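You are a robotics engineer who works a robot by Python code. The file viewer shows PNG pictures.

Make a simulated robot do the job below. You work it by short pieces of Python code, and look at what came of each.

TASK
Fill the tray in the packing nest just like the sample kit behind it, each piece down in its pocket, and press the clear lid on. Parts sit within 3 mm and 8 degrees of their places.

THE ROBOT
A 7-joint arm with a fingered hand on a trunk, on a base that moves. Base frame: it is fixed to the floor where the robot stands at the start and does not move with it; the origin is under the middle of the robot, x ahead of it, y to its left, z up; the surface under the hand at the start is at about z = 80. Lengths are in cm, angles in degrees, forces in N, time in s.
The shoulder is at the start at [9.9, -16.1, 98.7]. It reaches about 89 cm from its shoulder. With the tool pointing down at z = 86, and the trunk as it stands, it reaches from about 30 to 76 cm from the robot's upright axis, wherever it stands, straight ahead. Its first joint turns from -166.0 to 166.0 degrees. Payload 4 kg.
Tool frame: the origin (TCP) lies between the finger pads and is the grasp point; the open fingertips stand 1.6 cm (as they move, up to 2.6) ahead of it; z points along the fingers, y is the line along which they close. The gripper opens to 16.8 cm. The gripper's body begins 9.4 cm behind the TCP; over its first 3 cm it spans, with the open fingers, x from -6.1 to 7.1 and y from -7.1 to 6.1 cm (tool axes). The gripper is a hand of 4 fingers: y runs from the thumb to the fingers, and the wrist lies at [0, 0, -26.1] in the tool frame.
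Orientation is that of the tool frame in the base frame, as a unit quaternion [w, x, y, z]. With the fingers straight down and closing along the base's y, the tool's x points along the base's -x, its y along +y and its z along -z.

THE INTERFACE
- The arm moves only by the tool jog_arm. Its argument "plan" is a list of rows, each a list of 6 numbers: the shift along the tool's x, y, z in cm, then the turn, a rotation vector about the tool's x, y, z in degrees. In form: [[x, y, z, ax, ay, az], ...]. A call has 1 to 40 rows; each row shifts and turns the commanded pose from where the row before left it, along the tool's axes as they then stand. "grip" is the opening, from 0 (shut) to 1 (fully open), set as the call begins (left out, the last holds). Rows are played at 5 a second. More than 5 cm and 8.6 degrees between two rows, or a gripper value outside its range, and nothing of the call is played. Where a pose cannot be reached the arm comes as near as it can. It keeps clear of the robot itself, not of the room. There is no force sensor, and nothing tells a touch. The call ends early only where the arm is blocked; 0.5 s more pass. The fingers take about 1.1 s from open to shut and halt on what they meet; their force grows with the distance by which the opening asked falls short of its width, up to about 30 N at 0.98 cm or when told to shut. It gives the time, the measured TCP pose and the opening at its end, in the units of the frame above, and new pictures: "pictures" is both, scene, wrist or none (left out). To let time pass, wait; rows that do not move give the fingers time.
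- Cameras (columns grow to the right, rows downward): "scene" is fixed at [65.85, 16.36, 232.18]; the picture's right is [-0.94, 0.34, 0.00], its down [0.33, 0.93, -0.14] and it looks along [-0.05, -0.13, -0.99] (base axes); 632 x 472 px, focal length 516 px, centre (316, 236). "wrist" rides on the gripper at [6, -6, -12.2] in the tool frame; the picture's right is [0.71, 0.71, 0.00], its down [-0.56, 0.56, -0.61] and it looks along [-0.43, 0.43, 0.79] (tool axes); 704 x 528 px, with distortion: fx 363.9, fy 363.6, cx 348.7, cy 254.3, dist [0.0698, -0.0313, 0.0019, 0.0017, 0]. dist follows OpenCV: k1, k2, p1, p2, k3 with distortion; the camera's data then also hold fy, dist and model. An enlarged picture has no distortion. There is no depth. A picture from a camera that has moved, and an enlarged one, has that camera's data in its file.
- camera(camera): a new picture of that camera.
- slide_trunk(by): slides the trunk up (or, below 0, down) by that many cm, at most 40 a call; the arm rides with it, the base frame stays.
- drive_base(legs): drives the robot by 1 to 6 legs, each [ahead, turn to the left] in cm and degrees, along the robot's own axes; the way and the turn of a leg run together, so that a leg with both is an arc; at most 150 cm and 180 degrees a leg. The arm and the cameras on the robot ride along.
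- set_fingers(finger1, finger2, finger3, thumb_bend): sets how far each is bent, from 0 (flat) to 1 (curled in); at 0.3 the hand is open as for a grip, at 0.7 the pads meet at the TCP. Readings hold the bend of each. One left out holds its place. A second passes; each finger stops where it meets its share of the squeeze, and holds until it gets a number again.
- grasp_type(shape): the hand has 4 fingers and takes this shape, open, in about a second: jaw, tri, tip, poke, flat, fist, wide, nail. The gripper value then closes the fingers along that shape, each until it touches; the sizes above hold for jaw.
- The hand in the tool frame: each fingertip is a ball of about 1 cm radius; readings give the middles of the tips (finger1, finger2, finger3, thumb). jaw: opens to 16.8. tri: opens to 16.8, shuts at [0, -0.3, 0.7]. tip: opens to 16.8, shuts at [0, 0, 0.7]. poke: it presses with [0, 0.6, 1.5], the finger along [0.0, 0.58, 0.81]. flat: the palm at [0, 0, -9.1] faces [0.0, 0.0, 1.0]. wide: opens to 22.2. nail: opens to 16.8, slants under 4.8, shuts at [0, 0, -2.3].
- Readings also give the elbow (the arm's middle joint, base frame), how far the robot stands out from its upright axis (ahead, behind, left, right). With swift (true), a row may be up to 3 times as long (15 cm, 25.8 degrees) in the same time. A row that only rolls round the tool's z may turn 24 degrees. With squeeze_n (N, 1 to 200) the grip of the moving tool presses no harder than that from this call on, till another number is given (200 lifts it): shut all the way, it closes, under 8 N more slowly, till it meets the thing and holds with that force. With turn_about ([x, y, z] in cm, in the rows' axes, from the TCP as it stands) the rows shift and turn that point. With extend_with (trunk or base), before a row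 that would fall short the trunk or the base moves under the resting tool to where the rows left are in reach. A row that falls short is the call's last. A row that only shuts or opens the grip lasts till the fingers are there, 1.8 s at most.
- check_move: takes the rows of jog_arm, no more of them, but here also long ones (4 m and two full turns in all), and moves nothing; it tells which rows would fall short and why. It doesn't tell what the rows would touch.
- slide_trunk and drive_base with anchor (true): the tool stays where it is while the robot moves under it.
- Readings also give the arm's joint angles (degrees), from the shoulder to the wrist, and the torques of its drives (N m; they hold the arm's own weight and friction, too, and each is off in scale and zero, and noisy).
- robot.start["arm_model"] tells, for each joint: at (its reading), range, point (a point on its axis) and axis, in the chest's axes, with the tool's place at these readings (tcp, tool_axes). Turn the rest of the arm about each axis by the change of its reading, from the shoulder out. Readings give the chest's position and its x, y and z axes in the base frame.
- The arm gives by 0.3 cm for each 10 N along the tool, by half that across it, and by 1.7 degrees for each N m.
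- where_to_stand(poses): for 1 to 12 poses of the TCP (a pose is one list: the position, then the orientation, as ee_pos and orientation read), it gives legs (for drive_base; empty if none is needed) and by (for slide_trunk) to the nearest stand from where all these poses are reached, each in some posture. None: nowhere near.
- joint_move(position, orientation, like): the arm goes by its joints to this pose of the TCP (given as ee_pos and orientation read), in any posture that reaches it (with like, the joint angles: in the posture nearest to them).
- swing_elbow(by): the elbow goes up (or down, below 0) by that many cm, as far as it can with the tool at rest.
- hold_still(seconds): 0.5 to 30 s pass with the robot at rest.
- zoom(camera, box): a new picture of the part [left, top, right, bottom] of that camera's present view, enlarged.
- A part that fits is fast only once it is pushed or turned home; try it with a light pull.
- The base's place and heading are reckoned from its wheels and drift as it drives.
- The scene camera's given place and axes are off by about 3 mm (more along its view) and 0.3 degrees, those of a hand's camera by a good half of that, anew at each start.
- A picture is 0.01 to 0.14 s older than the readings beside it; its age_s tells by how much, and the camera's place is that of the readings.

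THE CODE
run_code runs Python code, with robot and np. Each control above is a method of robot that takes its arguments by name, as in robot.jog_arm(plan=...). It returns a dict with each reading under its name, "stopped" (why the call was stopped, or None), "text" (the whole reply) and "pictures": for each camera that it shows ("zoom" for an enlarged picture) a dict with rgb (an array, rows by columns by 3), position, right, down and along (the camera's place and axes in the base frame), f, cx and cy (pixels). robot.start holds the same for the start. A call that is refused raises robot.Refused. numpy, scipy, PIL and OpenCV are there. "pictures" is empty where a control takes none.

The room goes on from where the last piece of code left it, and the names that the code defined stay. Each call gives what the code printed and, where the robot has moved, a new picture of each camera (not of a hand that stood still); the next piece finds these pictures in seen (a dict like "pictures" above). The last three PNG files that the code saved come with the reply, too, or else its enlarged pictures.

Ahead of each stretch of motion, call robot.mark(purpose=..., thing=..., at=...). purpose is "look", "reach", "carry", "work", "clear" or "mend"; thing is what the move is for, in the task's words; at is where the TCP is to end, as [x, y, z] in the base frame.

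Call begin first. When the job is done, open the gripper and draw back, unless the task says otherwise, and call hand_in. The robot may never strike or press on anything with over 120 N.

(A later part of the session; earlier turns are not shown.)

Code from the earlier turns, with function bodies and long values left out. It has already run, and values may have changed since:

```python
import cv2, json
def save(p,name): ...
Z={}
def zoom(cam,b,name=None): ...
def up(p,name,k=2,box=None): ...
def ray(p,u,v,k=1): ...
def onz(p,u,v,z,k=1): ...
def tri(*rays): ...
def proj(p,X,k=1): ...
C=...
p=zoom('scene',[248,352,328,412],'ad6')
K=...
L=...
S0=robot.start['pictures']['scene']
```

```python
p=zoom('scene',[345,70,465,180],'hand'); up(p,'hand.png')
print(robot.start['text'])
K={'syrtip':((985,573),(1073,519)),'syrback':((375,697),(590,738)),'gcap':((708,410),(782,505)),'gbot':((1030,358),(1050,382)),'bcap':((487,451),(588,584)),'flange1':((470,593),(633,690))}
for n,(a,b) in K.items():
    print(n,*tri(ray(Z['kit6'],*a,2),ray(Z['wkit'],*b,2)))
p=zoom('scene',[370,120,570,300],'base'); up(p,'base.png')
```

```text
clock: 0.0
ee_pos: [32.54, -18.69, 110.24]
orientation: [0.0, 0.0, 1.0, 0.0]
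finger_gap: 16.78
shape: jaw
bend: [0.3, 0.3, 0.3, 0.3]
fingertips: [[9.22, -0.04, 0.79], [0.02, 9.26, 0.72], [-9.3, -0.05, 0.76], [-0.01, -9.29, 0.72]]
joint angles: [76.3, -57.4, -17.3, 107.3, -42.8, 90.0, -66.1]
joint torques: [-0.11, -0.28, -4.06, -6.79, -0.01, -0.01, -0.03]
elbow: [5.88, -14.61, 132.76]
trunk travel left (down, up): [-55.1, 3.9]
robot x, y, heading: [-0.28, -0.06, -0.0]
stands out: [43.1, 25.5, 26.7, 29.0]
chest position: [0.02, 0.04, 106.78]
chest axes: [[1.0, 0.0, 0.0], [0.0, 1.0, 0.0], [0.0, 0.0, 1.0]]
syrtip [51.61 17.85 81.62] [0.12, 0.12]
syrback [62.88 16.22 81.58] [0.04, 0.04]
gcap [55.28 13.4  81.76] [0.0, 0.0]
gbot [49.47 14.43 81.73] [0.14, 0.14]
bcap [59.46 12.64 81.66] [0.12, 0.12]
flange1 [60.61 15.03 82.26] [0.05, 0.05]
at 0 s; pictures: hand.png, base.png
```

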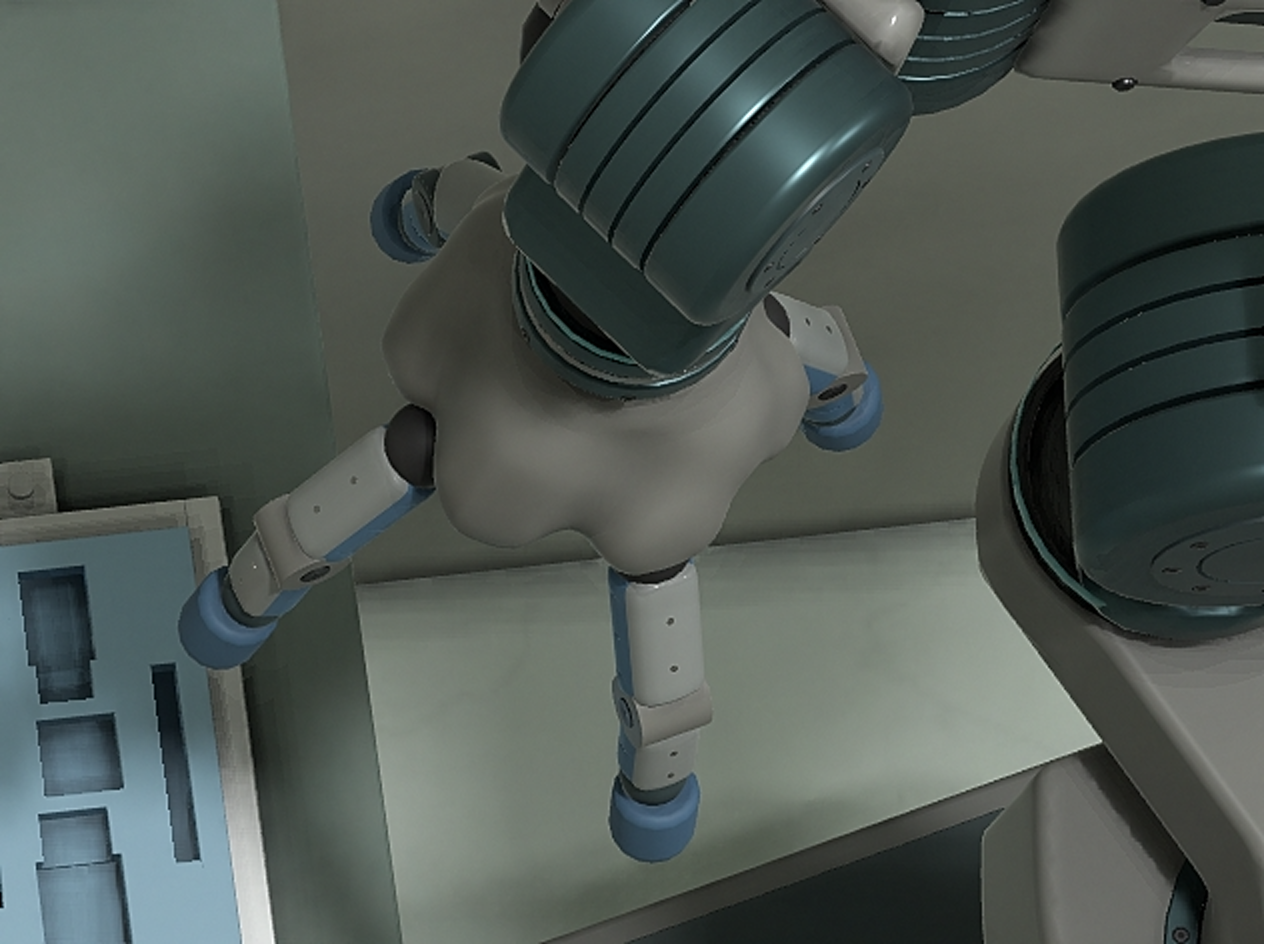

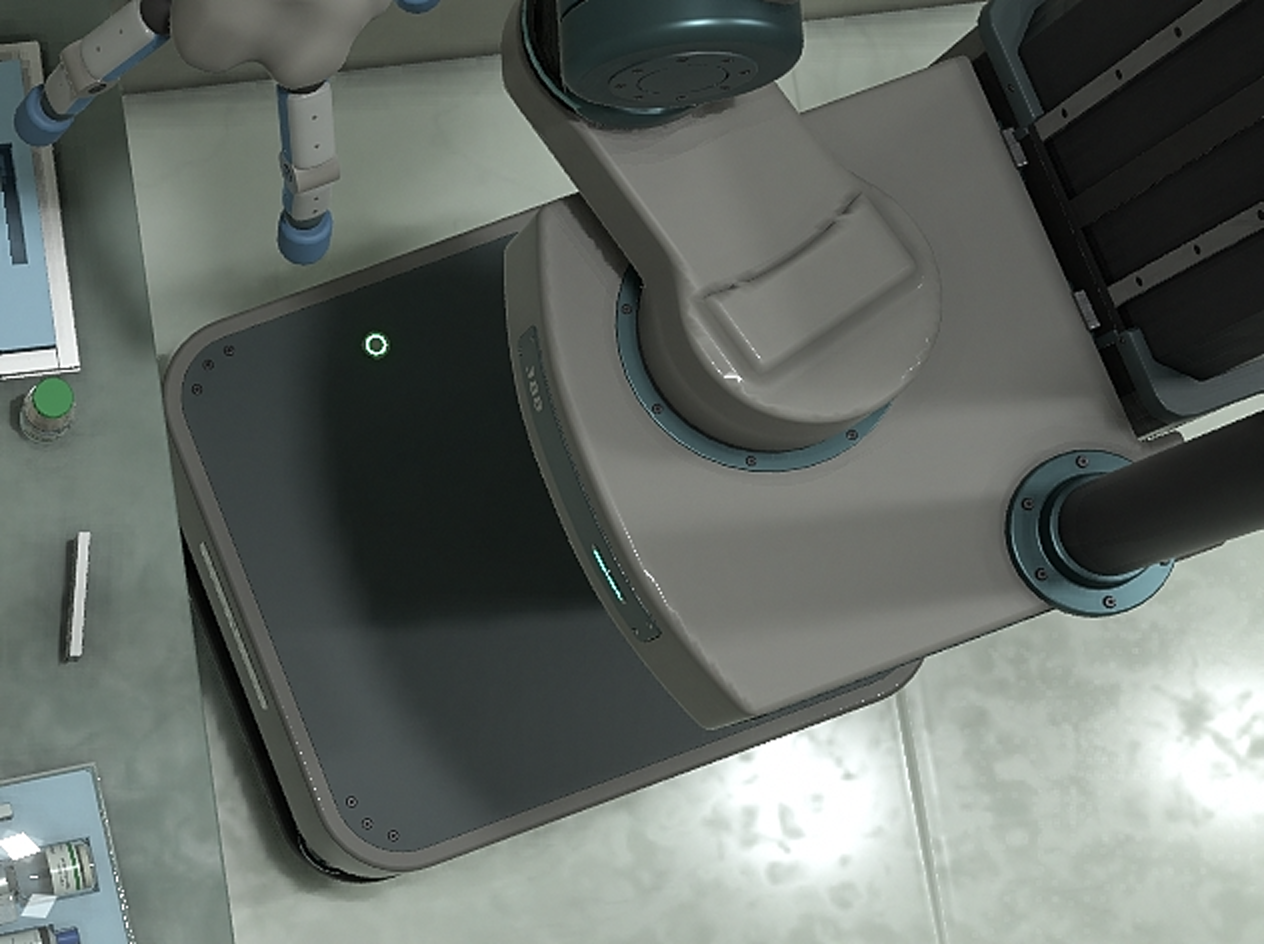

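```python
robot.mark(purpose='reach',thing='green vial',at=[42.8,-10.3,83])
r=robot.grasp_type(shape='tip'); print(r['text'])
p=zoom('scene',[335,65,465,190],'hand'); up(p,'hand.png')
```

```text
clock: 0.9
ee_pos: [32.55, -18.69, 110.24]
orientation: [0.0, 0.0, 1.0, 0.0]
finger_gap: 16.78
shape: tip
bend: [0.07, 0.3, 0.07, 0.3]
fingertips: [[12.06, -0.04, -1.0], [0.02, 9.26, 0.72], [-12.14, 0.04, -1.0], [-0.01, -9.29, 0.72]]
joint angles: [76.3, -57.4, -17.3, 107.3, -42.8, 90.0, -66.1]
joint torques: [-0.32, -0.16, -4.21, -6.7, 0.0, -0.03, -0.05]
elbow: [5.88, -14.61, 132.76]
trunk travel left (down, up): [-55.1, 3.9]
robot x, y, heading: [-0.28, -0.06, -0.0]
stands out: [46.1, 25.5, 26.7, 29.1]
chest position: [0.02, 0.03, 106.78]
chest axes: [[1.0, 0.0, 0.0], [0.0, 1.0, 0.0001], [0.0, -0.0001, 1.0]]
at 1 s; pictures: scene, wrist, hand.png
```

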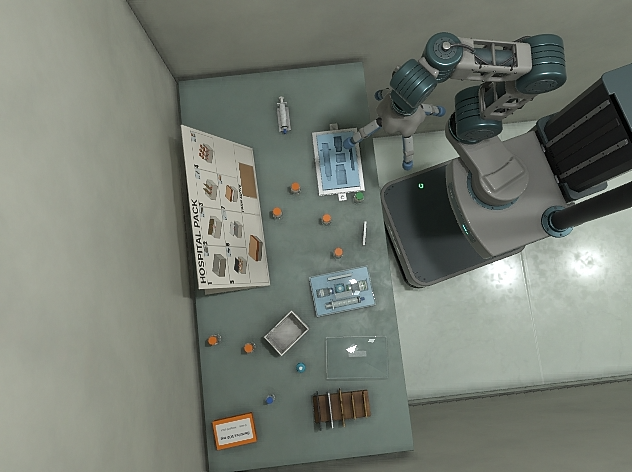

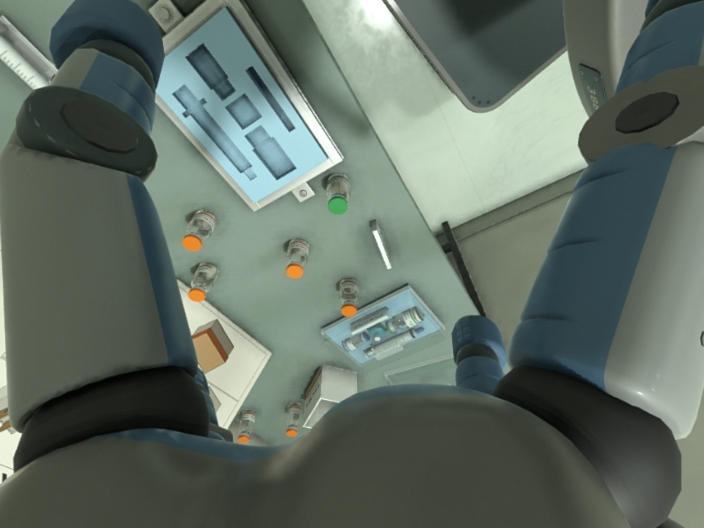

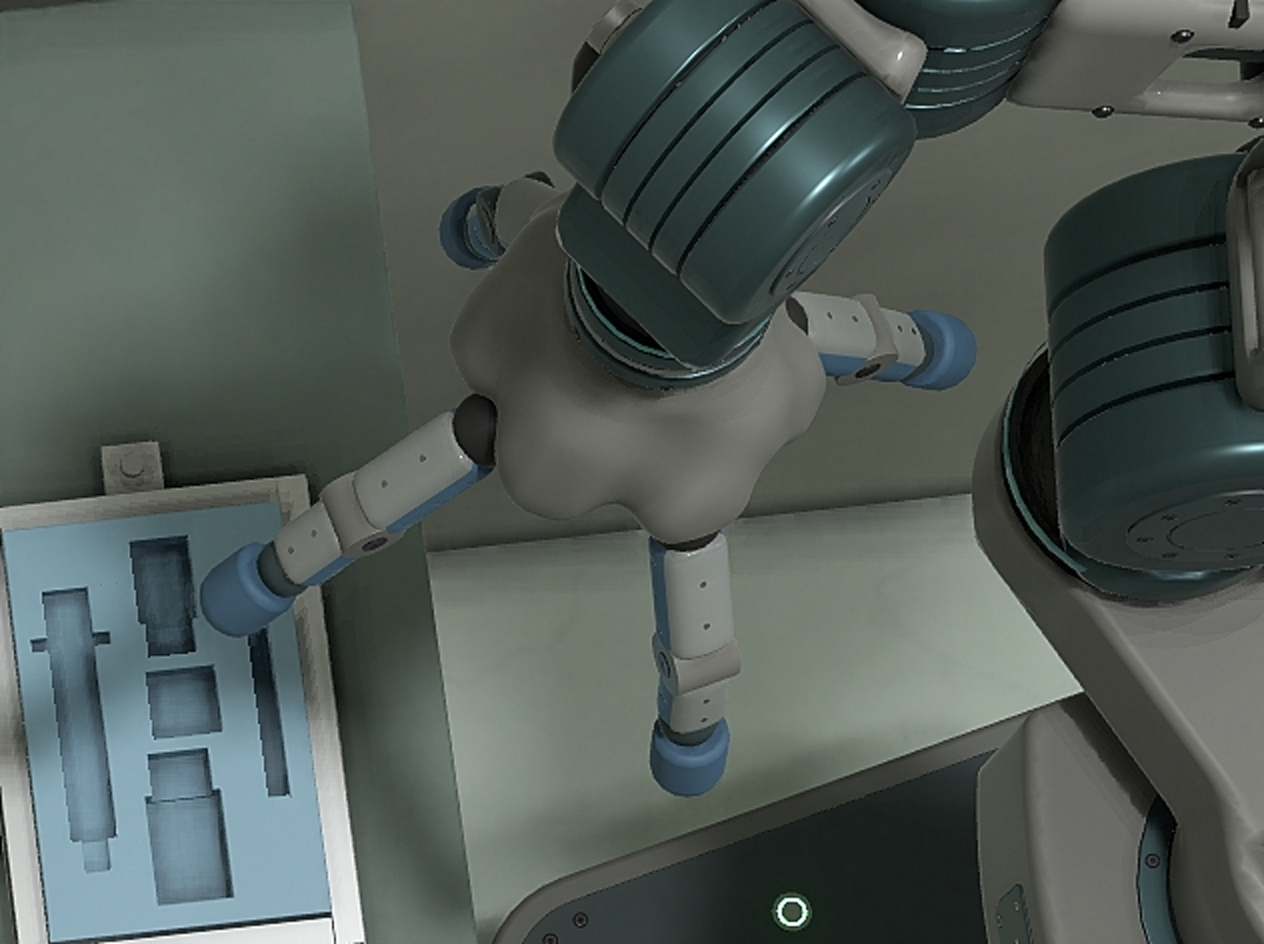

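```python
r=robot.set_fingers(finger1=1.0); print(r['text'])
p=zoom('scene',[335,65,465,190],'hand'); up(p,'hand.png')
```

```text
clock: 2.2
ee_pos: [32.55, -18.69, 110.24]
orientation: [0.0, 0.0, 1.0, 0.0]
finger_gap: 10.03
shape: fingers
bend: [0.42, 0.3, 0.05, 0.3]
fingertips: [[6.68, 0.02, 1.28], [0.02, 9.26, 0.72], [-12.43, -0.01, -1.3], [-0.01, -9.29, 0.72]]
joint angles: [76.3, -57.4, -17.3, 107.3, -42.8, 90.0, -66.1]
joint torques: [-0.25, -0.22, -4.19, -6.78, -0.01, -0.04, -0.03]
elbow: [5.88, -14.61, 132.76]
trunk travel left (down, up): [-55.1, 3.9]
robot x, y, heading: [-0.28, -0.06, -0.0]
stands out: [46.4, 25.5, 26.7, 29.0]
chest position: [0.02, 0.03, 106.78]
chest axes: [[1.0, 0.0, 0.0], [0.0, 1.0, 0.0001], [0.0, -0.0001, 1.0]]
at 2 s; pictures: scene, wrist, hand.png
```

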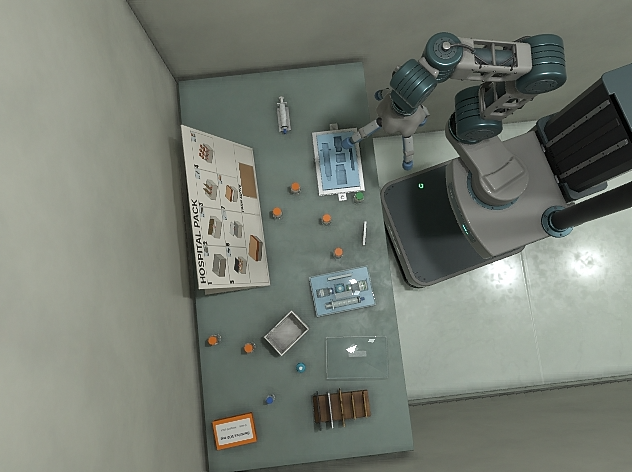

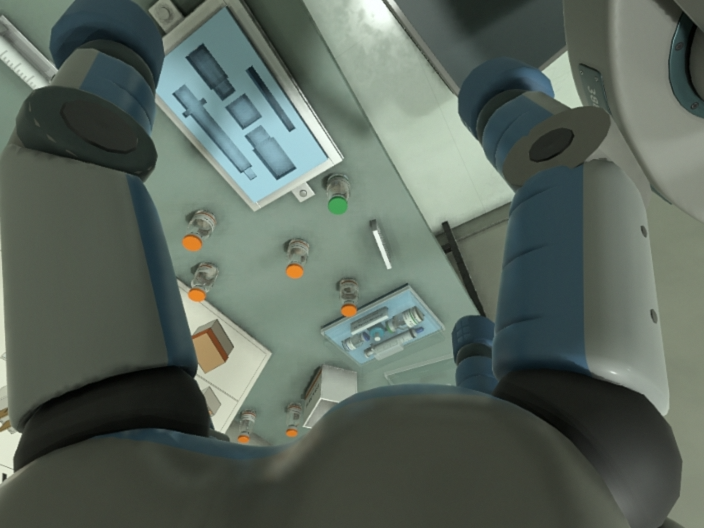

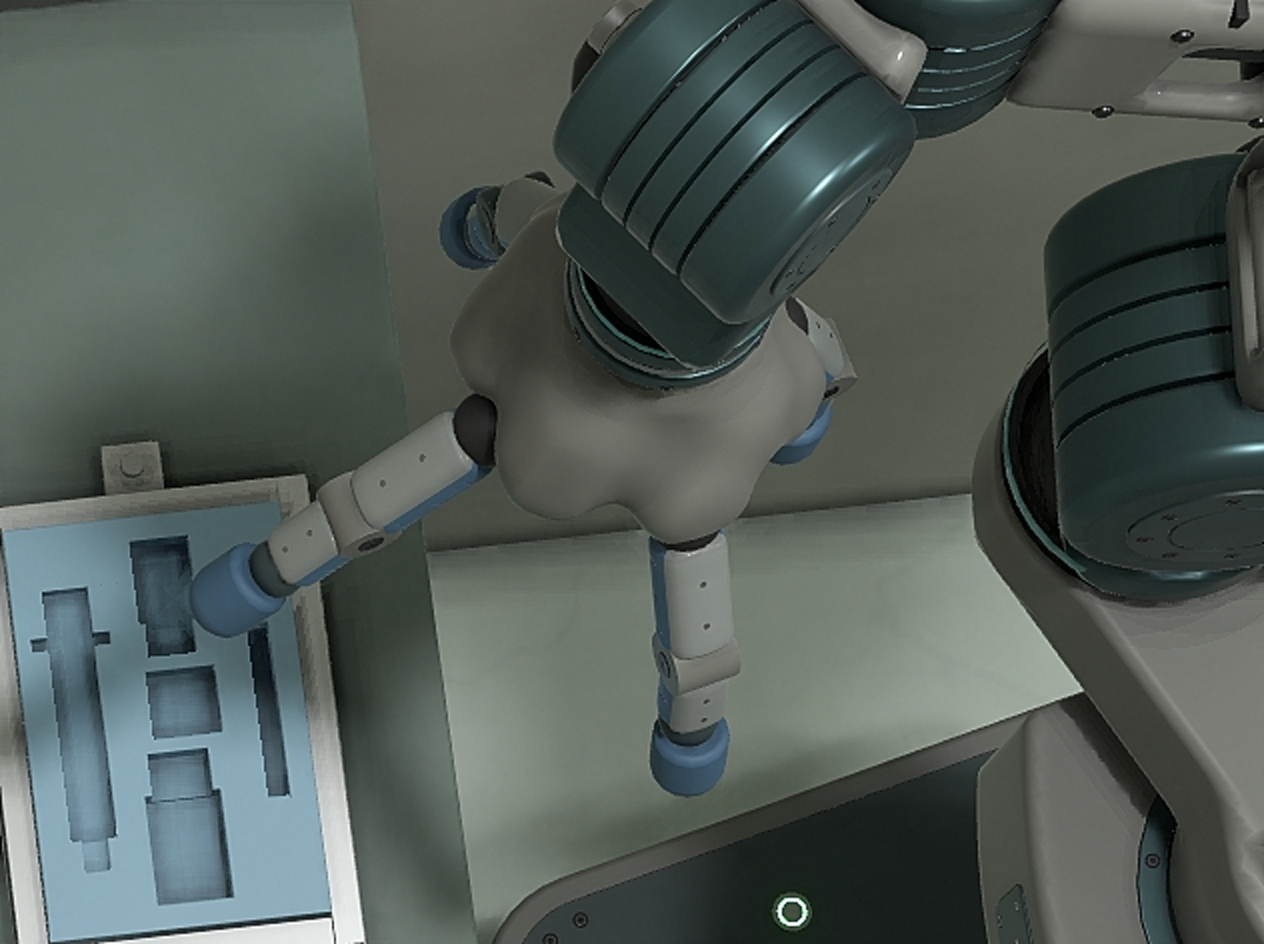

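```python
r=robot.hold_still(seconds=1.5); print(r['text'])
```

```text
clock: 3.8
ee_pos: [32.55, -18.69, 110.24]
orientation: [0.0, 0.0, 1.0, 0.0]
finger_gap: 8.0
shape: fingers
bend: [0.8, 0.3, 0.05, 0.3]
fingertips: [[-0.81, 0.06, -0.88], [0.02, 9.26, 0.72], [-12.43, -0.01, -1.3], [-0.01, -9.29, 0.72]]
joint angles: [76.3, -57.4, -17.3, 107.3, -42.8, 90.0, -66.1]
joint torques: [-0.12, -0.38, -4.1, -6.71, -0.02, -0.06, -0.06]
elbow: [5.88, -14.61, 132.76]
trunk travel left (down, up): [-55.1, 3.9]
robot x, y, heading: [-0.28, -0.06, -0.0]
stands out: [46.4, 25.5, 26.7, 29.0]
chest position: [0.02, 0.03, 106.78]
chest axes: [[1.0, 0.0, 0.0], [0.0, 1.0, 0.0], [0.0, 0.0, 1.0]]
at 4 s; pictures: scene, wrist
```

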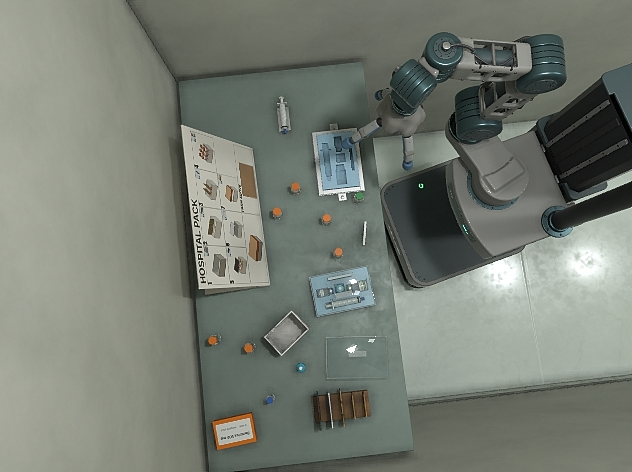

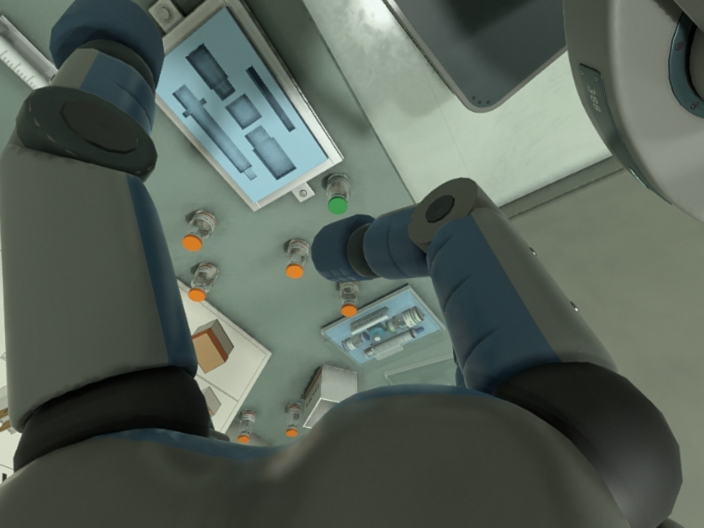

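```python
r=robot.hold_still(seconds=1.2); print(r['text'])
```

```text
clock: 5.0
ee_pos: [32.55, -18.69, 110.24]
orientation: [0.0, 0.0, 1.0, 0.0]
finger_gap: 9.12
shape: fingers
bend: [0.94, 0.3, 0.05, 0.3]
fingertips: [[-2.41, 0.03, -3.69], [0.02, 9.26, 0.72], [-12.43, -0.01, -1.3], [-0.01, -9.29, 0.72]]
joint angles: [76.3, -57.4, -17.3, 107.3, -42.8, 90.0, -66.1]
joint torques: [-0.28, -0.3, -4.26, -6.71, -0.01, -0.05, -0.05]
elbow: [5.88, -14.61, 132.76]
trunk travel left (down, up): [-55.1, 3.9]
robot x, y, heading: [-0.28, -0.06, -0.0]
stands out: [46.4, 25.5, 26.7, 29.1]
chest position: [0.02, 0.03, 106.78]
chest axes: [[1.0, 0.0, 0.0], [0.0, 1.0, 0.0001], [0.0, -0.0001, 1.0]]
at 5 s; pictures: scene, wrist
```

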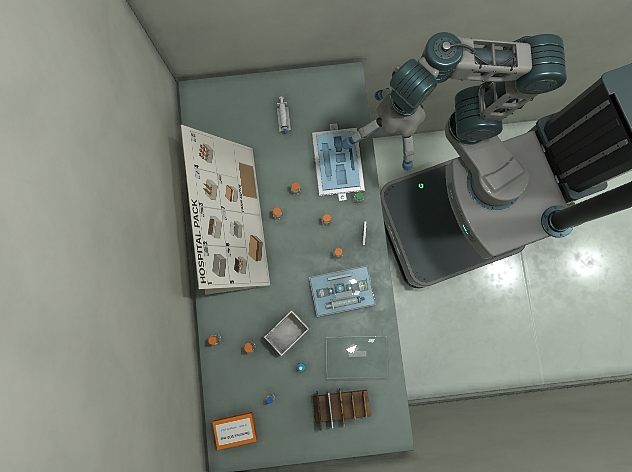

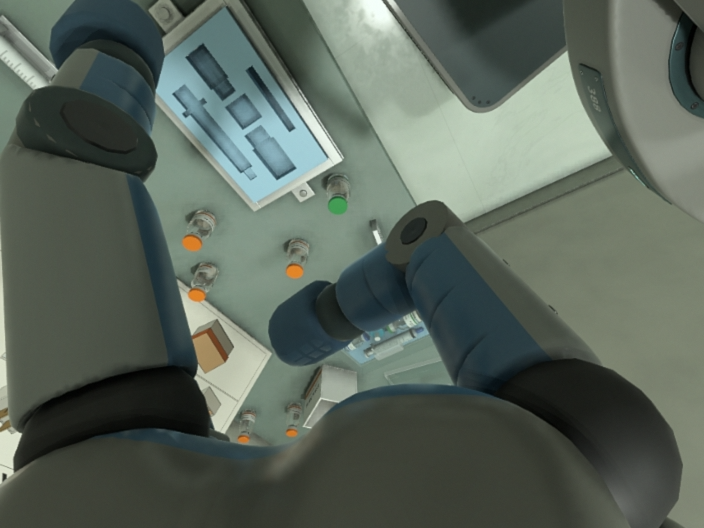

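```python
from scipy.spatial.transform import Rotation as Rot, Slerp
from scipy.optimize import least_squares
AM=robot.start['arm_model']
Q0=np.array(AM['at']); PT=np.array(AM['point']); AX=np.array(AM['axis']); AX/=np.linalg.norm(AX,axis=1)[:,None]
RNG=np.array(AM['range']); TCP0=np.array(AM['tcp']); R0=np.array(AM['tool_axes']).T
def q2R(q): return Rot.from_quat([q[1],q[2],q[3],q[0]]).as_matrix()
def R2q(R):
    x,y,z,w=Rot.from_matrix(R).as_quat(); return [float(w),float(x),float(y),float(z)]
def rv(v): return Rot.from_rotvec(np.radians(np.array(v,float))).as_matrix()
def fk(q,chest=np.array([0.02,0.03,106.78])):
    R=np.eye(3); t=np.zeros(3); pts=[]
    for i in range(7):
        pts.append(R@PT[i]+t+chest)
        Ri=rv(AX[i]*(q[i]-Q0[i])); ti=PT[i]-Ri@PT[i]
        t=R@ti+t; R=R@Ri
    return R@TCP0+t+chest,R@R0,np.array(pts)
def ik(p,R,q0,dz=0,w=0.002):
    ch=np.array([0.02,0.03,106.78+dz])
    def f(q):
        a,b,_=fk(q,ch)
        return np.r_[a-p,30*Rot.from_matrix(b@R.T).as_rotvec(),w*(q-q0)]
    s=least_squares(f,np.clip(q0,RNG[:,0]+1,RNG[:,1]-1),bounds=(RNG[:,0],RNG[:,1]),max_nfev=60)
    return s.x,np.linalg.norm(s.fun[:6])
def unit(v): v=np.array(v,float); return v/np.linalg.norm(v)
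def az(a): return np.array([np.cos(np.radians(a)),np.sin(np.radians(a)),0])
UP=np.array([0,0,1.])
Tt=unit([-1,1,0]); Pt=unit([1,1,0])   # side of the two pinching fingers, and the pinch line, in tool axes
def Rdiag(phi,th):
    # wrist leans by th toward azimuth phi, pinching side T underneath
    a=az(phi); t=np.radians(th)
    z=-(a*np.sin(t)+UP*np.cos(t)); T=a*np.cos(t)-UP*np.sin(t)
    A=np.c_[Tt,np.cross([0,0,1],Tt),[0,0,1]]; B=np.c_[T,np.cross(z,T),z]
    return B@A.T
G=np.array([42.83,-10.29,82.7]); B=np.array([86.3,35.3,82.1])
for name,X,phis in [('green',G,range(120,261,20)),('blue',B,[195,203,210])]:
  for phi in phis:
    R=Rdiag(phi,70); p=X-R@(Tt*2.3+[0,0,0.9])
    w=robot.where_to_stand(poses=[list(map(float,p))+R2q(R)])
    q,e=ik(p,R,Q0)
    print(name,phi,w['text'].replace('\n',' ')[:200],q.round(0),round(e,2))
```

```text
green 120 legs: [] by: 0.0 [  34. -112.   72.   94.  -84.  115.   29.] 23.01
green 140 legs: [] by: 0.0 [  26. -131.   87.   93.  -84.  115.   38.] 25.94
green 160 legs: [[0.0, -90.0], [7.5, 0.0], [0.0, 90.0]] by: 0.0 [  10. -135.    5.  147.  -84.  115.   24.] 27.03
green 180 legs: [[0.0, 45.0], [-10.61, 0.0], [0.0, -45.0]] by: 0.0 [ 16. -64. -84. 147. -84. 115. -99.] 32.29
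green 200 legs: [[0.0, -45.0], [-10.61, 0.0], [0.0, 45.0]] by: 0.0 [  18.  -83.  -84.  147.  -84.  115. -100.] 32.46
green 220 legs: [[0.0, -90.0], [-7.5, 0.0], [0.0, 90.0]] by: 0.0 [  20. -103.  -84.  147.  -84.  115. -102.] 32.87
green 240 legs: [] by: 0.0 [ 68. -10.  55. 133. -64.  22.  26.] 0.0
green 260 legs: [] by: 0.0 [ 61.  -9.  59. 114. -70.  42.  37.] 0.0
blue 195 legs: [[0.0, 45.0], [21.21, 0.0], [0.0, -45.0]] by: 0.0 [ -36.   29.   84.    2.  -41.   47. -172.] 26.36
blue 203 legs: [[0.0, 45.0], [21.21, 0.0], [0.0, -45.0]] by: 0.0 [ -28.   21.   82.    2.  -49.   48. -172.] 26.21
blue 210 legs: [[0.0, 45.0], [21.21, 0.0], [0.0, -45.0]] by: 0.0 [ -23.   16.   82.    2.  -54.   48. -172.] 26.18
at 5 s; pictures: scene, wrist
```

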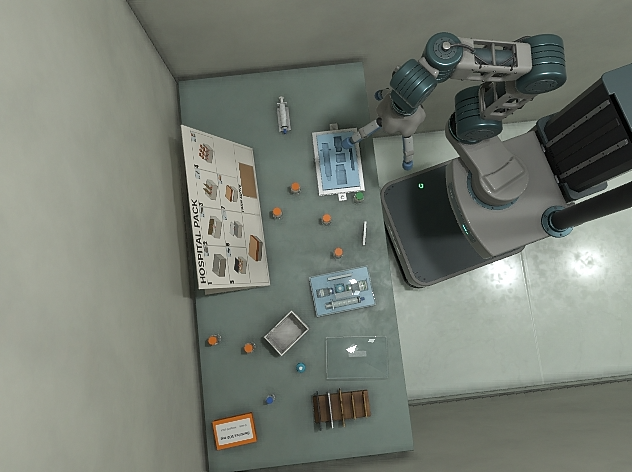

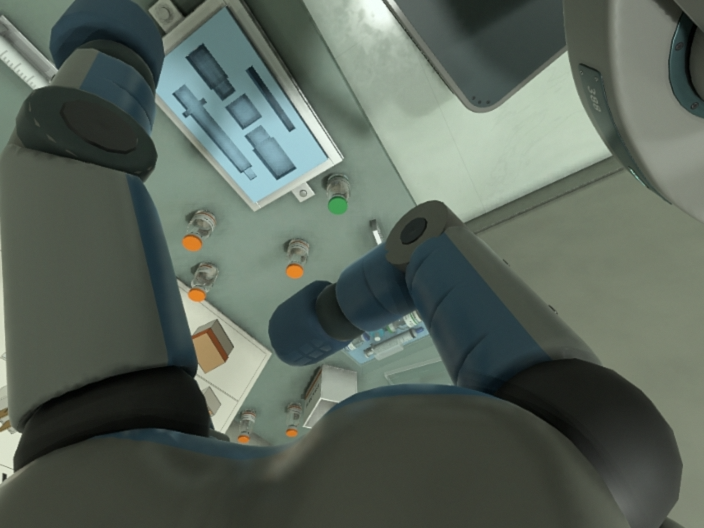

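```python
rng=np.random.default_rng(0)
def margin(q): return np.minimum(q-RNG[:,0],RNG[:,1]-q)
def ikm(p,R,dz=0,n=12):
    out=[]
    for i in range(n):
        q0=rng.uniform(RNG[:,0]*0.7+RNG[:,1]*0.0,RNG[:,1]*0.7); q0[3]=rng.uniform(30,120)
        q,e=ik(p,R,q0,dz,w=0.0005)
        if e<0.05: out.append(q)
    return sorted(out,key=lambda q:-margin(q).min())
for name,X,phis in [('green',G,[130,150,200,220,235]),('blue',B,[203])]:
  for phi in phis:
   for dz in [0,-12]:
    R=Rdiag(phi,70); p=X-R@(Tt*2.3+[0,0,0.9])
    o=ikm(p,R,dz,10)
    print(name,phi,dz,len(o),[ (q.round(0),margin(q).min().round(0)) for q in o[:2]])
```

```text
green 130 0 3 [(array([-75., 120.,  56., 147., -60., -96.,  77.]), np.float64(0.0)), (array([  32., -118.,   53.,  147.,   50.,   31.,  -95.]), np.float64(0.0))]
green 130 -12 2 [(array([  45., -129.,   25.,  147.,   70.,   44., -127.]), np.float64(0.0)), (array([  45., -129.,   25.,  147.,   70.,   44., -127.]), np.float64(0.0))]
green 150 0 1 [(array([ -94.,  116.,   61.,  138.,   82.,  -82., -140.]), np.float64(2.0))]
green 150 -12 0 []
green 200 0 7 [(array([ 141., -110.,   56.,  125.,  -66.,  -36.,   59.]), np.float64(18.0)), (array([ 136., -105.,   56.,  128.,  -68.,  -38.,   56.]), np.float64(16.0))]
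green 200 -12 5 [(array([120., -93.,  20., 147., -56., -33.,  76.]), np.float64(0.0)), (array([-12., 127.,  25., 147., -70.,  45.,  37.]), np.float64(0.0))]
green 220 0 6 [(array([ 99., -55.,  58., 137., -72., -11.,  33.]), np.float64(10.0)), (array([-29., 125.,  62., 105., -75.,  48.,  43.]), np.float64(9.0))]
green 220 -12 4 [(array([110., -71.,  28., 137., -68.,  -4.,  63.]), np.float64(10.0)), (array([ 97., -54.,  25., 147., -69.,  -3.,  55.]), np.float64(0.0))]
green 235 0 6 [(array([ 86., -37.,  56., 130., -68.,  10.,  34.]), np.float64(16.0)), (array([ 79., -26.,  56., 134., -67.,  13.,  29.]), np.float64(13.0))]
green 235 -12 4 [(array([ 95., -51.,  31., 132., -73.,  15.,  58.]), np.float64(11.0)), (array([107., -65.,  35., 122., -74.,  13.,  65.]), np.float64(10.0))]
blue 203 0 5 [(array([-49.,  34.,  72.,  64.,  -9., -25., 128.]), np.float64(44.0)), (array([-32.,  12.,  68.,  72.,  -3., -30., 133.]), np.float64(39.0))]
blue 203 -12 9 [(array([-54.,  41.,  56.,  68., -10., -14., 129.]), np.float64(43.0)), (array([-48.,  33.,  54.,  73.,  -8., -16., 130.]), np.float64(42.0))]
at 5 s; pictures: none, as the robot has not moved
```

```python
CW=np.array([6,-6,-12.2]); 
Rt=q2R(robot.start['orientation']); W0=robot.start['pictures']['wrist']
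print({k:v for k,v in W0.items() if k!='rgb'})
RC=Rt.T@np.c_[W0['right'],W0['down'],W0['along']]; print(RC, Rt.T@(np.array(W0['position'])-robot.start['ee_pos']))
KM=np.array([[363.9,0,348.7],[0,363.6,254.3],[0,0,1]]); DD=np.array([0.0698,-0.0313,0.0019,0.0017,0])
def wray_tool(u,v):
    n=cv2.undistortPoints(np.array([[[u,v]]],float),KM,DD)[0,0]; return unit(RC@np.array([n[0],n[1],1]))
for b,(u,v) in {0.07:(647,113),0.3:(596,127),0.42:(553,144),0.8:(440,207),0.94:(413,231)}.items():
    d=wray_tool(u,v); print(b,[ (CW+d*(y-CW[1])/d[1]) for y in (-0.9,-1.1)])
```

```text
{'position': array([ 26.62, -24.73, 122.55]), 'right': array([-0.71,  0.71, -0.  ]), 'down': array([0.56, 0.56, 0.61]), 'along': array([ 0.43,  0.43, -0.79]), 'f': 363.9, 'cx': 348.7, 'cy': 254.3, 'fy': 363.6, 'dist': array([ 0.07, -0.03,  0.  ,  0.  ,  0.  ]), 'model': 'radial', 'age_s': 0.04}
[[ 0.71 -0.56 -0.43]
 [ 0.71  0.56  0.43]
 [ 0.   -0.61  0.79]] [  5.92  -6.04 -12.31]
0.07 [array([ 8.18, -0.9 , -5.55]), array([ 8.09, -1.1 , -5.81])]
0.3 [array([ 7.6 , -0.9 , -5.02]), array([ 7.53, -1.1 , -5.31])]
0.42 [array([ 6.93, -0.9 , -4.64]), array([ 6.89, -1.1 , -4.94])]
0.8 [array([ 4.24, -0.9 , -3.97]), array([ 4.31, -1.1 , -4.29])]
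0.94 [array([ 3.33, -0.9 , -4.12]), array([ 3.43, -1.1 , -4.44])]
at 5 s; pictures: none, as the robot has not moved
```

```python
from scipy.ndimage import gaussian_filter1d
class St: pass
S=St(); S.r=r; S.p=np.array(r['ee_pos'],float); S.R=q2R(r['orientation'])
def ang(Ra,Rb): return np.degrees(np.linalg.norm(Rot.from_matrix(Ra.T@Rb).as_rotvec()))
def path(wps,v=3.5,w=7.5,blend=0.8,ramp=2.0,start=None):
    # wps: (p,R) or (p,R,v); returns poses, one per row, corners rounded, eased ends
    P=[start or (S.p,S.R)]+[(np.array(x[0],float),x[1]) for x in wps]; V=[x[2] if len(x)>2 else v for x in wps]
    T=[0]
    for (a,b,vv) in zip(P[:-1],P[1:],V): T.append(T[-1]+max(np.linalg.norm(b[0]-a[0])/vv,ang(a[1],b[1])/w,1e-3))
    T=np.array(T); n=max(2,int(np.ceil(T[-1]+min(ramp,T[-1]))))
    tt=np.linspace(0,T[-1],400); pp=np.array([np.interp(tt,T,[x[0][i] for x in P]) for i in range(3)]).T
    qq=Slerp(T,Rot.from_matrix([x[1] for x in P]))(tt).as_quat()
    for i in range(1,len(qq)):
        if qq[i]@qq[i-1]<0: qq[i]*=-1
    X=np.c_[pp,qq]
    if len(P)>2 and blend>0:
        E=np.r_[2*X[0]-X[:0:-1],X,2*X[-1]-X[-2::-1]]
        X=gaussian_filter1d(E,blend/T[-1]*400,axis=0,mode='nearest')[399:799]
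    u=(np.arange(n)+0.5); rr=max(min(ramp,n/2),1e-3); sp=np.minimum(1,np.minimum(u,n-u)/rr); s=np.cumsum(sp)/sp.sum()*T[-1]
    Y=np.array([np.interp(s,tt,X[:,i]) for i in range(7)]).T
    out=[(y[:3],Rot.from_quat(y[3:]).as_matrix()) for y in Y]; out[-1]=P[-1]
    return out
def rows(poses,start=None):
    p,R=start or (S.p,S.R); o=[]
    for a,b in poses:
        o.append([float(x) for x in np.r_[R.T@(a-p),np.degrees(Rot.from_matrix(R.T@b).as_rotvec())]]); p,R=a,b
    return o
def check(poses):
    k=int(np.ceil(len(poses)/40)); ps=poses[k-1::k]
    if len(poses)%k: ps=ps+[poses[-1]]
    return robot.check_move(plan=rows(ps))['text']
def report(r):
    pm=np.array(r['ee_pos']); Rm=q2R(r['orientation'])
    print('t',r['clock'],'stopped',r['stopped'],'pos',pm,'err',pm-S.p,'rot err',np.degrees(Rot.from_matrix(Rm@S.R.T).as_rotvec()),'gap',r['finger_gap'],r['shape'])
    print(' tips',r['fingertips'],'q',r['joint angles'],'chest z',r['chest position'][2])
def play(poses,**kw):
    for i in range(0,len(poses),40):
        ch=poses[i:i+40]; r=robot.jog_arm(plan=rows(ch),**kw); S.r=r; S.p,S.R=ch[-1]; kw.pop('grip',None)
        if r['stopped']: 
            print(r['text']); S.p=np.array(r['ee_pos'],float); S.R=q2R(r['orientation']); break
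    report(r); return r
def sim(poses,q=None):
    q=np.array(q if q is not None else S.r['joint angles'],float); worst=0
    for p,R in poses: q,e=ik(p,R,q); worst=max(worst,e)
    return q.round(0),round(worst,2)
def Rpair(Ttool,phi,th):
    a=az(phi); t=np.radians(th)
    z=-(a*np.sin(t)+UP*np.cos(t)); T=a*np.cos(t)-UP*np.sin(t)
    A=np.c_[Ttool,np.cross([0,0,1],Ttool),[0,0,1]]; Bm=np.c_[T,np.cross(z,T),z]
    return Bm@A.T
TG=unit([1,-1,0])
offG=TG*2.4+np.array([0,0,1.2])
for phi in [215,225,235]:
    Rg=Rpair(TG,phi,65); pg=G-Rg@offG
    pre=pg+az(phi)*5+UP*4
    ps=path([(pre+UP*3,Rg),(pre,Rg),(pg,Rg)])
    print(phi,pg,len(ps),check(ps),sim(ps))
```

```text
215 [ 42.77 -10.33  85.38] 14 every row is in reach
fingertips at the last pose, as now bent (base frame): [[41.7, -13.1, 88.6], [41.9, -2.8, 91.2], [50.0, -15.9, 94.0], [44.9, -16.8, 79.2]] (array([ 106.,  -69.,   50.,  138.,  -66.,  -20., -135.]), np.float64(0.0))
225 [ 42.78 -10.34  85.38] 14 every row is in reach
fingertips at the last pose, as now bent (base frame): [[42.2, -13.3, 88.6], [40.6, -3.1, 91.2], [50.9, -14.6, 94.0], [46.0, -16.4, 79.2]] (array([  94.,  -50.,   50.,  138.,  -65.,   -5., -141.]), np.float64(0.0))
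235 [ 42.79 -10.35  85.38] 14 every row is in reach
fingertips at the last pose, as now bent (base frame): [[42.8, -13.3, 88.6], [39.5, -3.6, 91.2], [51.5, -13.2, 94.0], [47.1, -15.7, 79.2]] (array([  92.,  -49.,   50.,  129.,  -65.,    8., -138.]), np.float64(0.0))
at 5 s; pictures: scene, wrist
```

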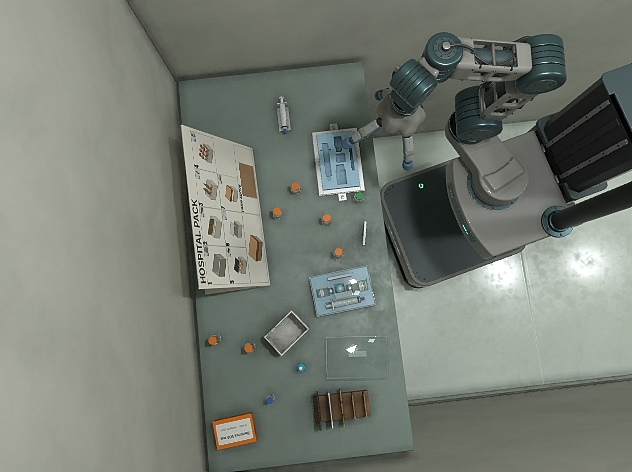

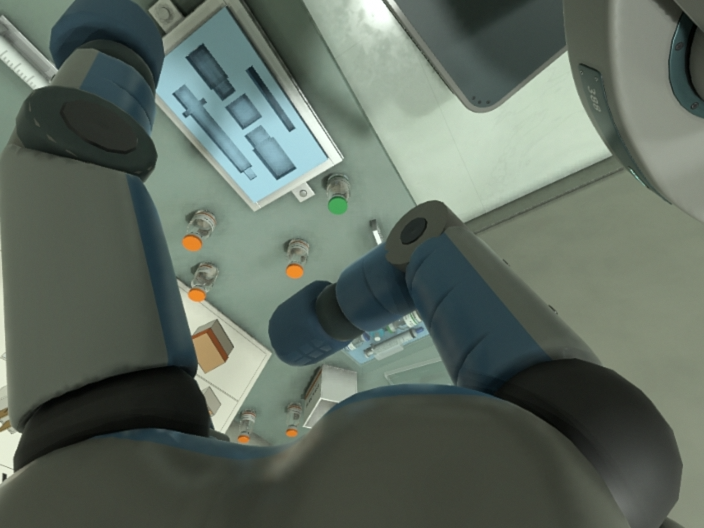

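```python
robot.mark(purpose='reach',thing='green vial',at=[42.8,-10.3,85.4])
r=robot.set_fingers(finger1=0.53,finger2=0.0,finger3=0.0,thumb_bend=0.53)
phi=222; Rg=Rpair(TG,phi,65); pg=G-Rg@offG
pre=pg+az(phi)*5+UP*5
r=play(path([(pre,Rg)],v=3,w=6),squeeze_n=8)
print(r['bend'])
```

```text
t 9.4 stopped None pos [ 39.07 -13.6   90.6 ] err [0.01 0.08 0.22] rot err [-0.08 -0.13 -0.08] gap 4.86 fingers
 tips [[4.52, 0.01, 0.72], [0.02, 12.54, -1.39], [-12.59, 0.0, -1.48], [-0.03, -4.53, 0.7]] q [114.0, -66.5, 37.7, 135.0, -65.2, 2.5, -128.3] chest z 106.66
[0.53, 0.05, 0.02, 0.53]
at 9 s; pictures: scene, wrist
```

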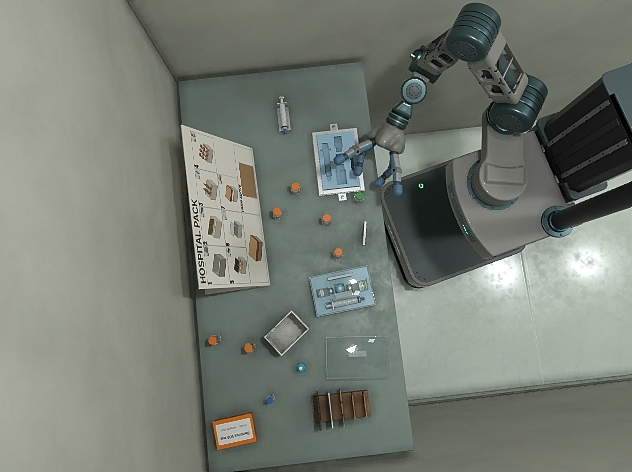

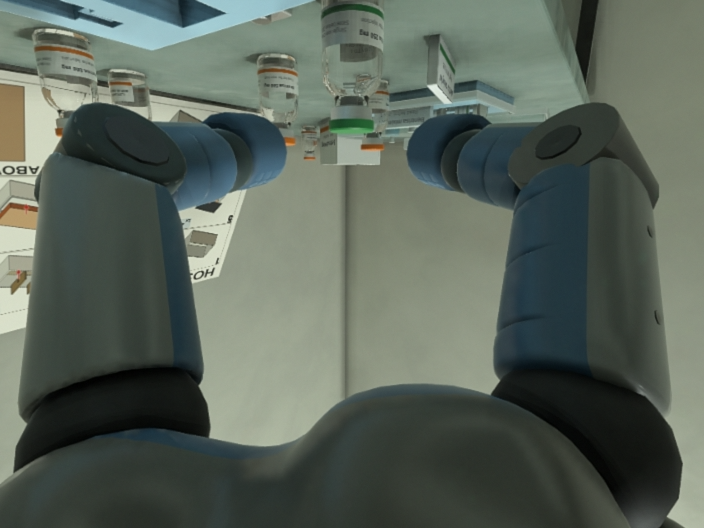

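```python
r=robot.camera(camera='wrist'); print(r['text'][:400])
p=zoom('wrist',[250,0,470,165],'g1'); up(p,'g1.png'); print({k:v for k,v in p.items() if k!='rgb'})
p=zoom('wrist',[400,20,520,130],'g1b'); up(p,'g1b.png')
```

```text
taken
{'position': array([ 28.27, -23.38,  87.88]), 'right': array([-0.67,  0.74, -0.  ]), 'down': array([-0.17, -0.15,  0.97]), 'along': array([0.72, 0.65, 0.23]), 'f': 1175.1, 'cx': 316.7, 'cy': 807.4, 'age_s': 0.043}
at 9 s; pictures: g1.png, g1b.png
```

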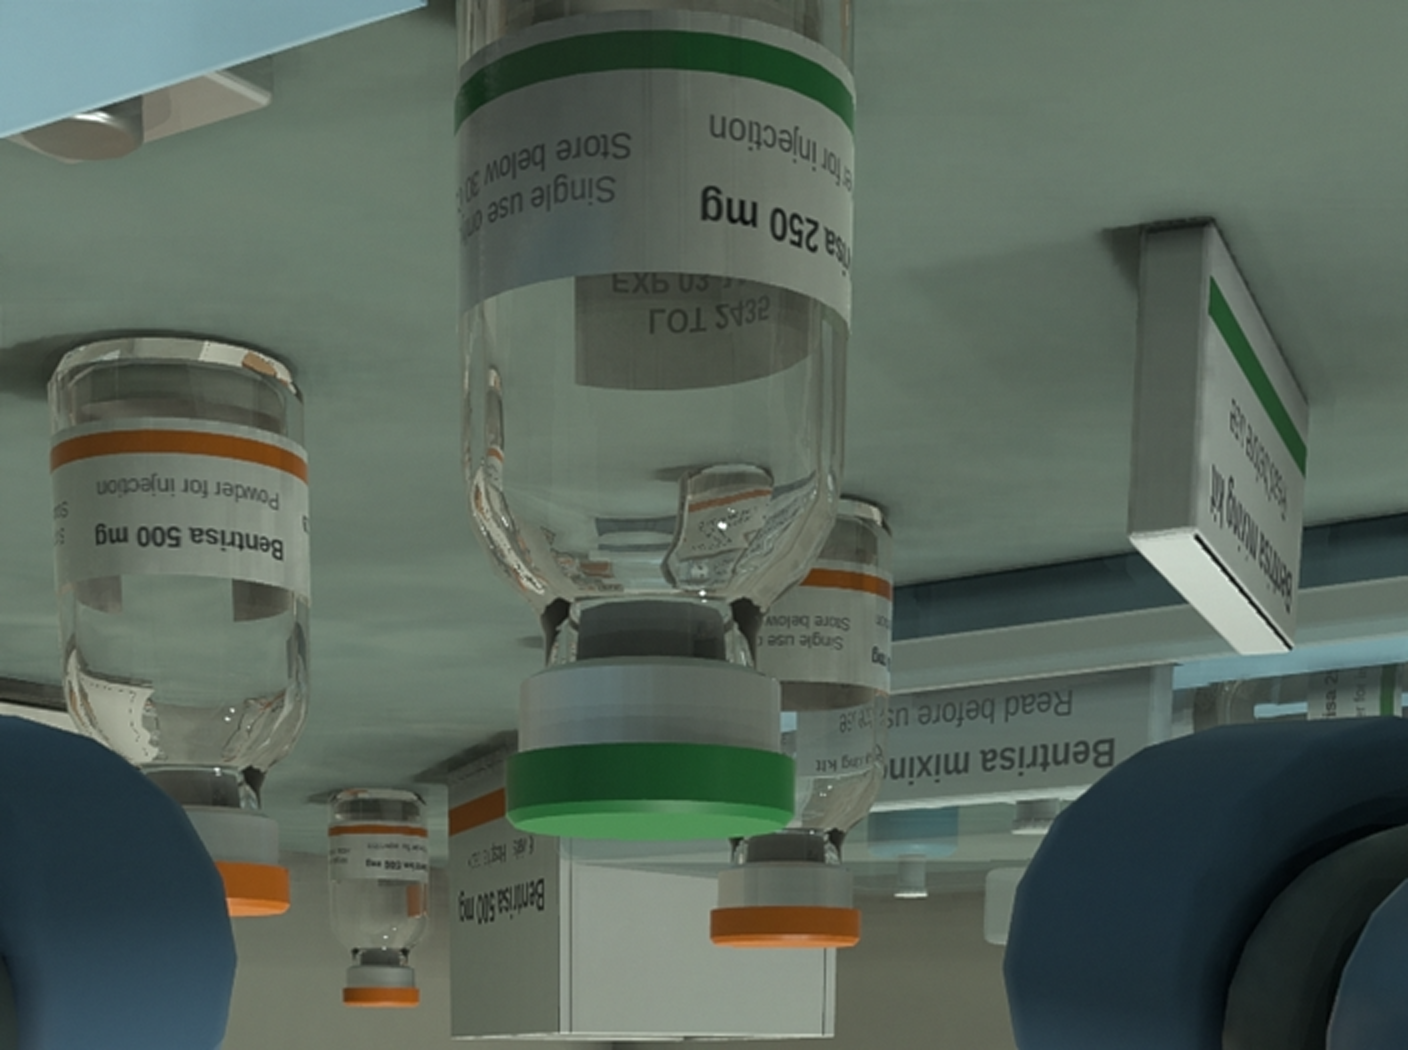

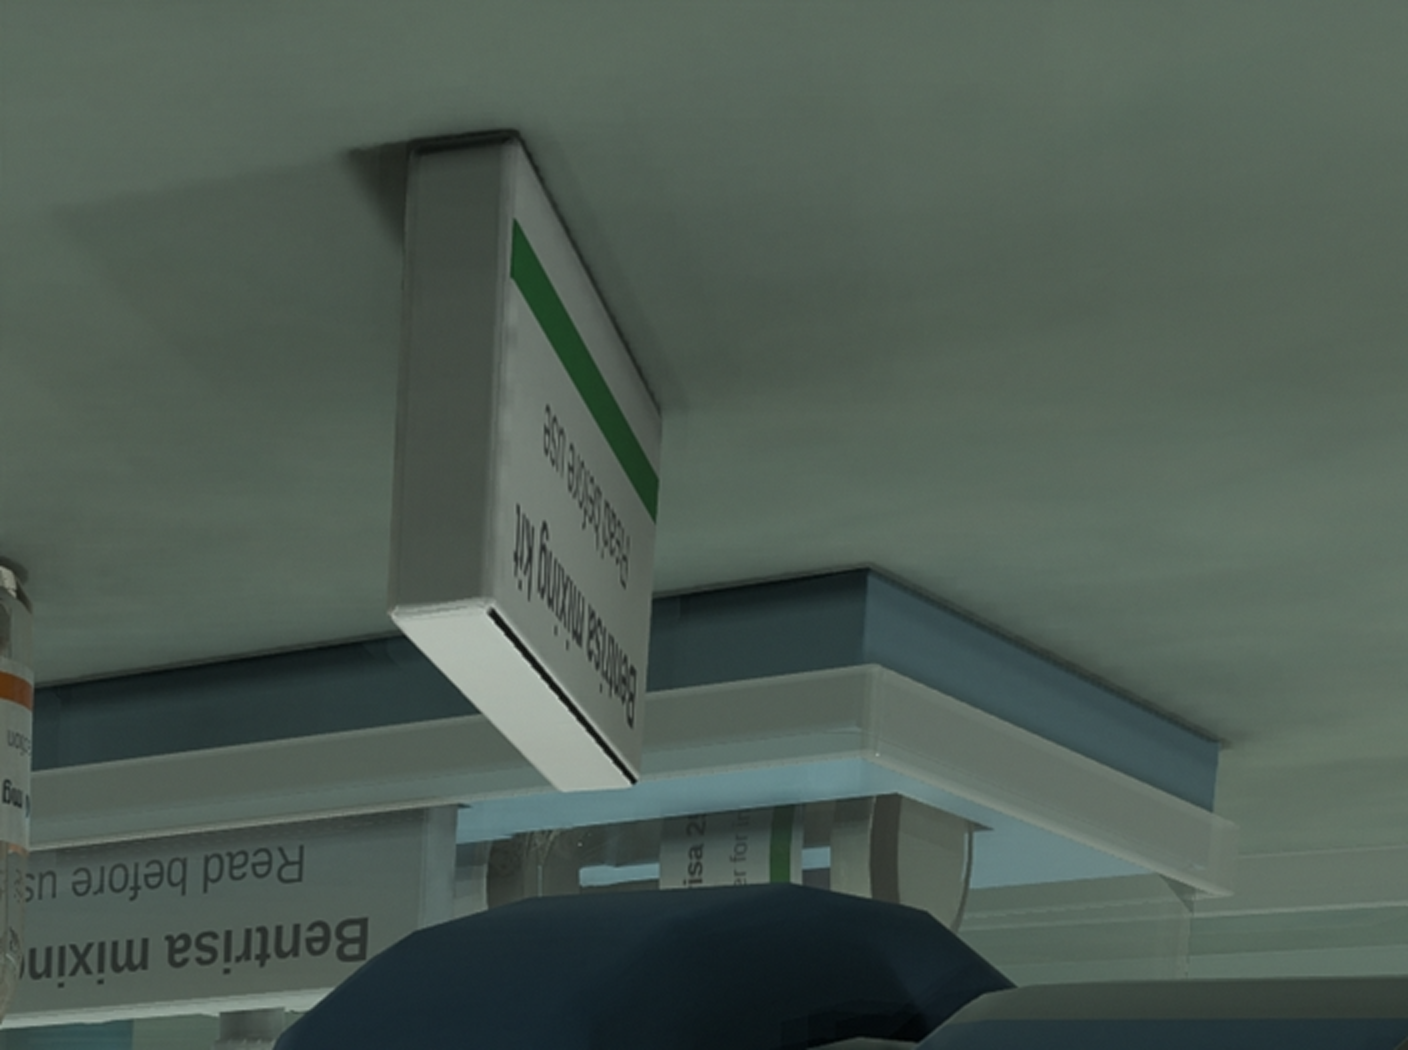

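```python
print('cap',tri(ray(Z['g1'],650,820,2),ray(Z['leaf6'],601,145,2)),tri(ray(Z['g1'],650,820,2),ray(Z['wgreen'],597,405,2)))
for n,a in dict(t1=(391,612),t2=(492,604),t3=(638,784),t4=(560,791)).items():
    print(n,tri(ray(Z['g1b'],*a,2),ray(Z['leaf6'],*L[n][0],2)),tri(ray(Z['g1b'],*a,2),ray(Z['wgreen'],*L[n][1],2)))
def onvert(p,u,v,xy,k=1):
    o,d=ray(p,u,v,k); t=(np.array(xy[:2])-o[:2])@d[:2]/(d[:2]@d[:2]); return o+t*d
print('leaf bottom',onvert(Z['g1b'],518,135,[43.08,-2.9],2),onvert(Z['g1b'],412,147,[43.7,-3.15],2))
for n,a in dict(rimtop=(878,752),rimbot=(878,665),traybot=(870,567)).items(): print(n,onvert(Z['g1b'],*a,[47.31,9.21],2))
for n,a in dict(l=(457,150),r=(856,150),sh_l=(462,450),sh_r=(848,450),capl=(507,815),capr=(795,815),neck=(545,610),al=(520,690)).items(): print(n,onvert(Z['g1'],*a,G,2))
print('tab',tri(ray(Z['g1'],271,100,2),ray(Z['tray6'],675,919,2)))
print('box top',onvert(Z['g1'],560,1038,[72.3,14.28],2),onvert(Z['g1'],835,1038,[69.5,20.6],2))
r=robot.jog_arm if False else None
tips=np.array(S.r['fingertips']); Rm=q2R(S.r['orientation']); pm=np.array(S.r['ee_pos'])
for t in tips[[0,3]]: print(proj(Z['g1'],pm+Rm@t,2))
```

```text
cap (array([ 42.83, -10.18,  85.94]), [0.05, 0.05]) (array([ 42.64, -10.39,  85.97]), [0.08, 0.08])
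t1 (array([43.67, -3.07, 82.72]), [0.08, 0.08]) (array([43.51, -3.27, 82.78]), [0.08, 0.08])
t2 (array([43.05, -2.83, 82.73]), [0.08, 0.08]) (array([42.92, -3.  , 82.78]), [0.08, 0.08])
t3 (array([46.02,  3.54, 82.76]), [0.05, 0.05]) (array([45.87,  3.28, 82.81]), [0.07, 0.07])
t4 (array([46.63,  3.3 , 82.77]), [0.06, 0.06]) (array([46.42,  2.99, 82.83]), [0.07, 0.07])
leaf bottom [42.96 -2.81 80.02] [43.58 -3.06 79.99]
rimtop [47.15  9.3  81.69]
rimbot [47.2   9.27 80.93]
traybot [47.32  9.2  80.06]
l [ 43.65 -11.34  81.22]
r [41.64 -9.17 81.23]
sh_l [ 43.65 -11.33  83.28]
sh_r [41.64 -9.17 83.27]
capl [ 43.46 -11.07  85.92]
capr [41.92 -9.4  85.92]
neck [ 43.28 -10.82  84.4 ]
al [ 43.4  -10.98  84.99]
tab (array([ 46.09, -11.37,  80.26]), [0.03, 0.03])
box top [72.5  14.05 87.15] [69.59 20.52 87.09]
[1201.73  985.07]
[ 74.8 986.1]
at 9 s; pictures: none, as the robot has not moved
```

```python
def bend(d): return float(0.3+(9.28-d)/20.7)
Gx=np.array([42.63,-10.21,83.0])
offG=TG*2.43+np.array([0,0,0.7])
pg=Gx+0.35*az(phi)-Rg@offG
robot.set_fingers(finger1=0.55,thumb_bend=0.55)
r=play(path([(pg+az(phi)*1.6+UP*1.4,Rg),(pg,Rg)],v=1.3))
p=zoom('wrist',[220,0,480,200],'g2'); up(p,'g2.png')
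```

```text
t 12.2 stopped None pos [ 42.68 -10.09  85.61] err [0.02 0.09 0.11] rot err [-0.13 -0.17  0.01] gap 4.29 fingers
 tips [[4.1, -0.01, 0.69], [0.02, 12.54, -1.39], [-12.59, 0.0, -1.48], [-0.01, -4.09, 0.66]] q [107.6, -70.0, 49.4, 131.9, -65.0, -9.9, -132.0] chest z 106.67
at 12 s; pictures: scene, wrist, g2.png
```

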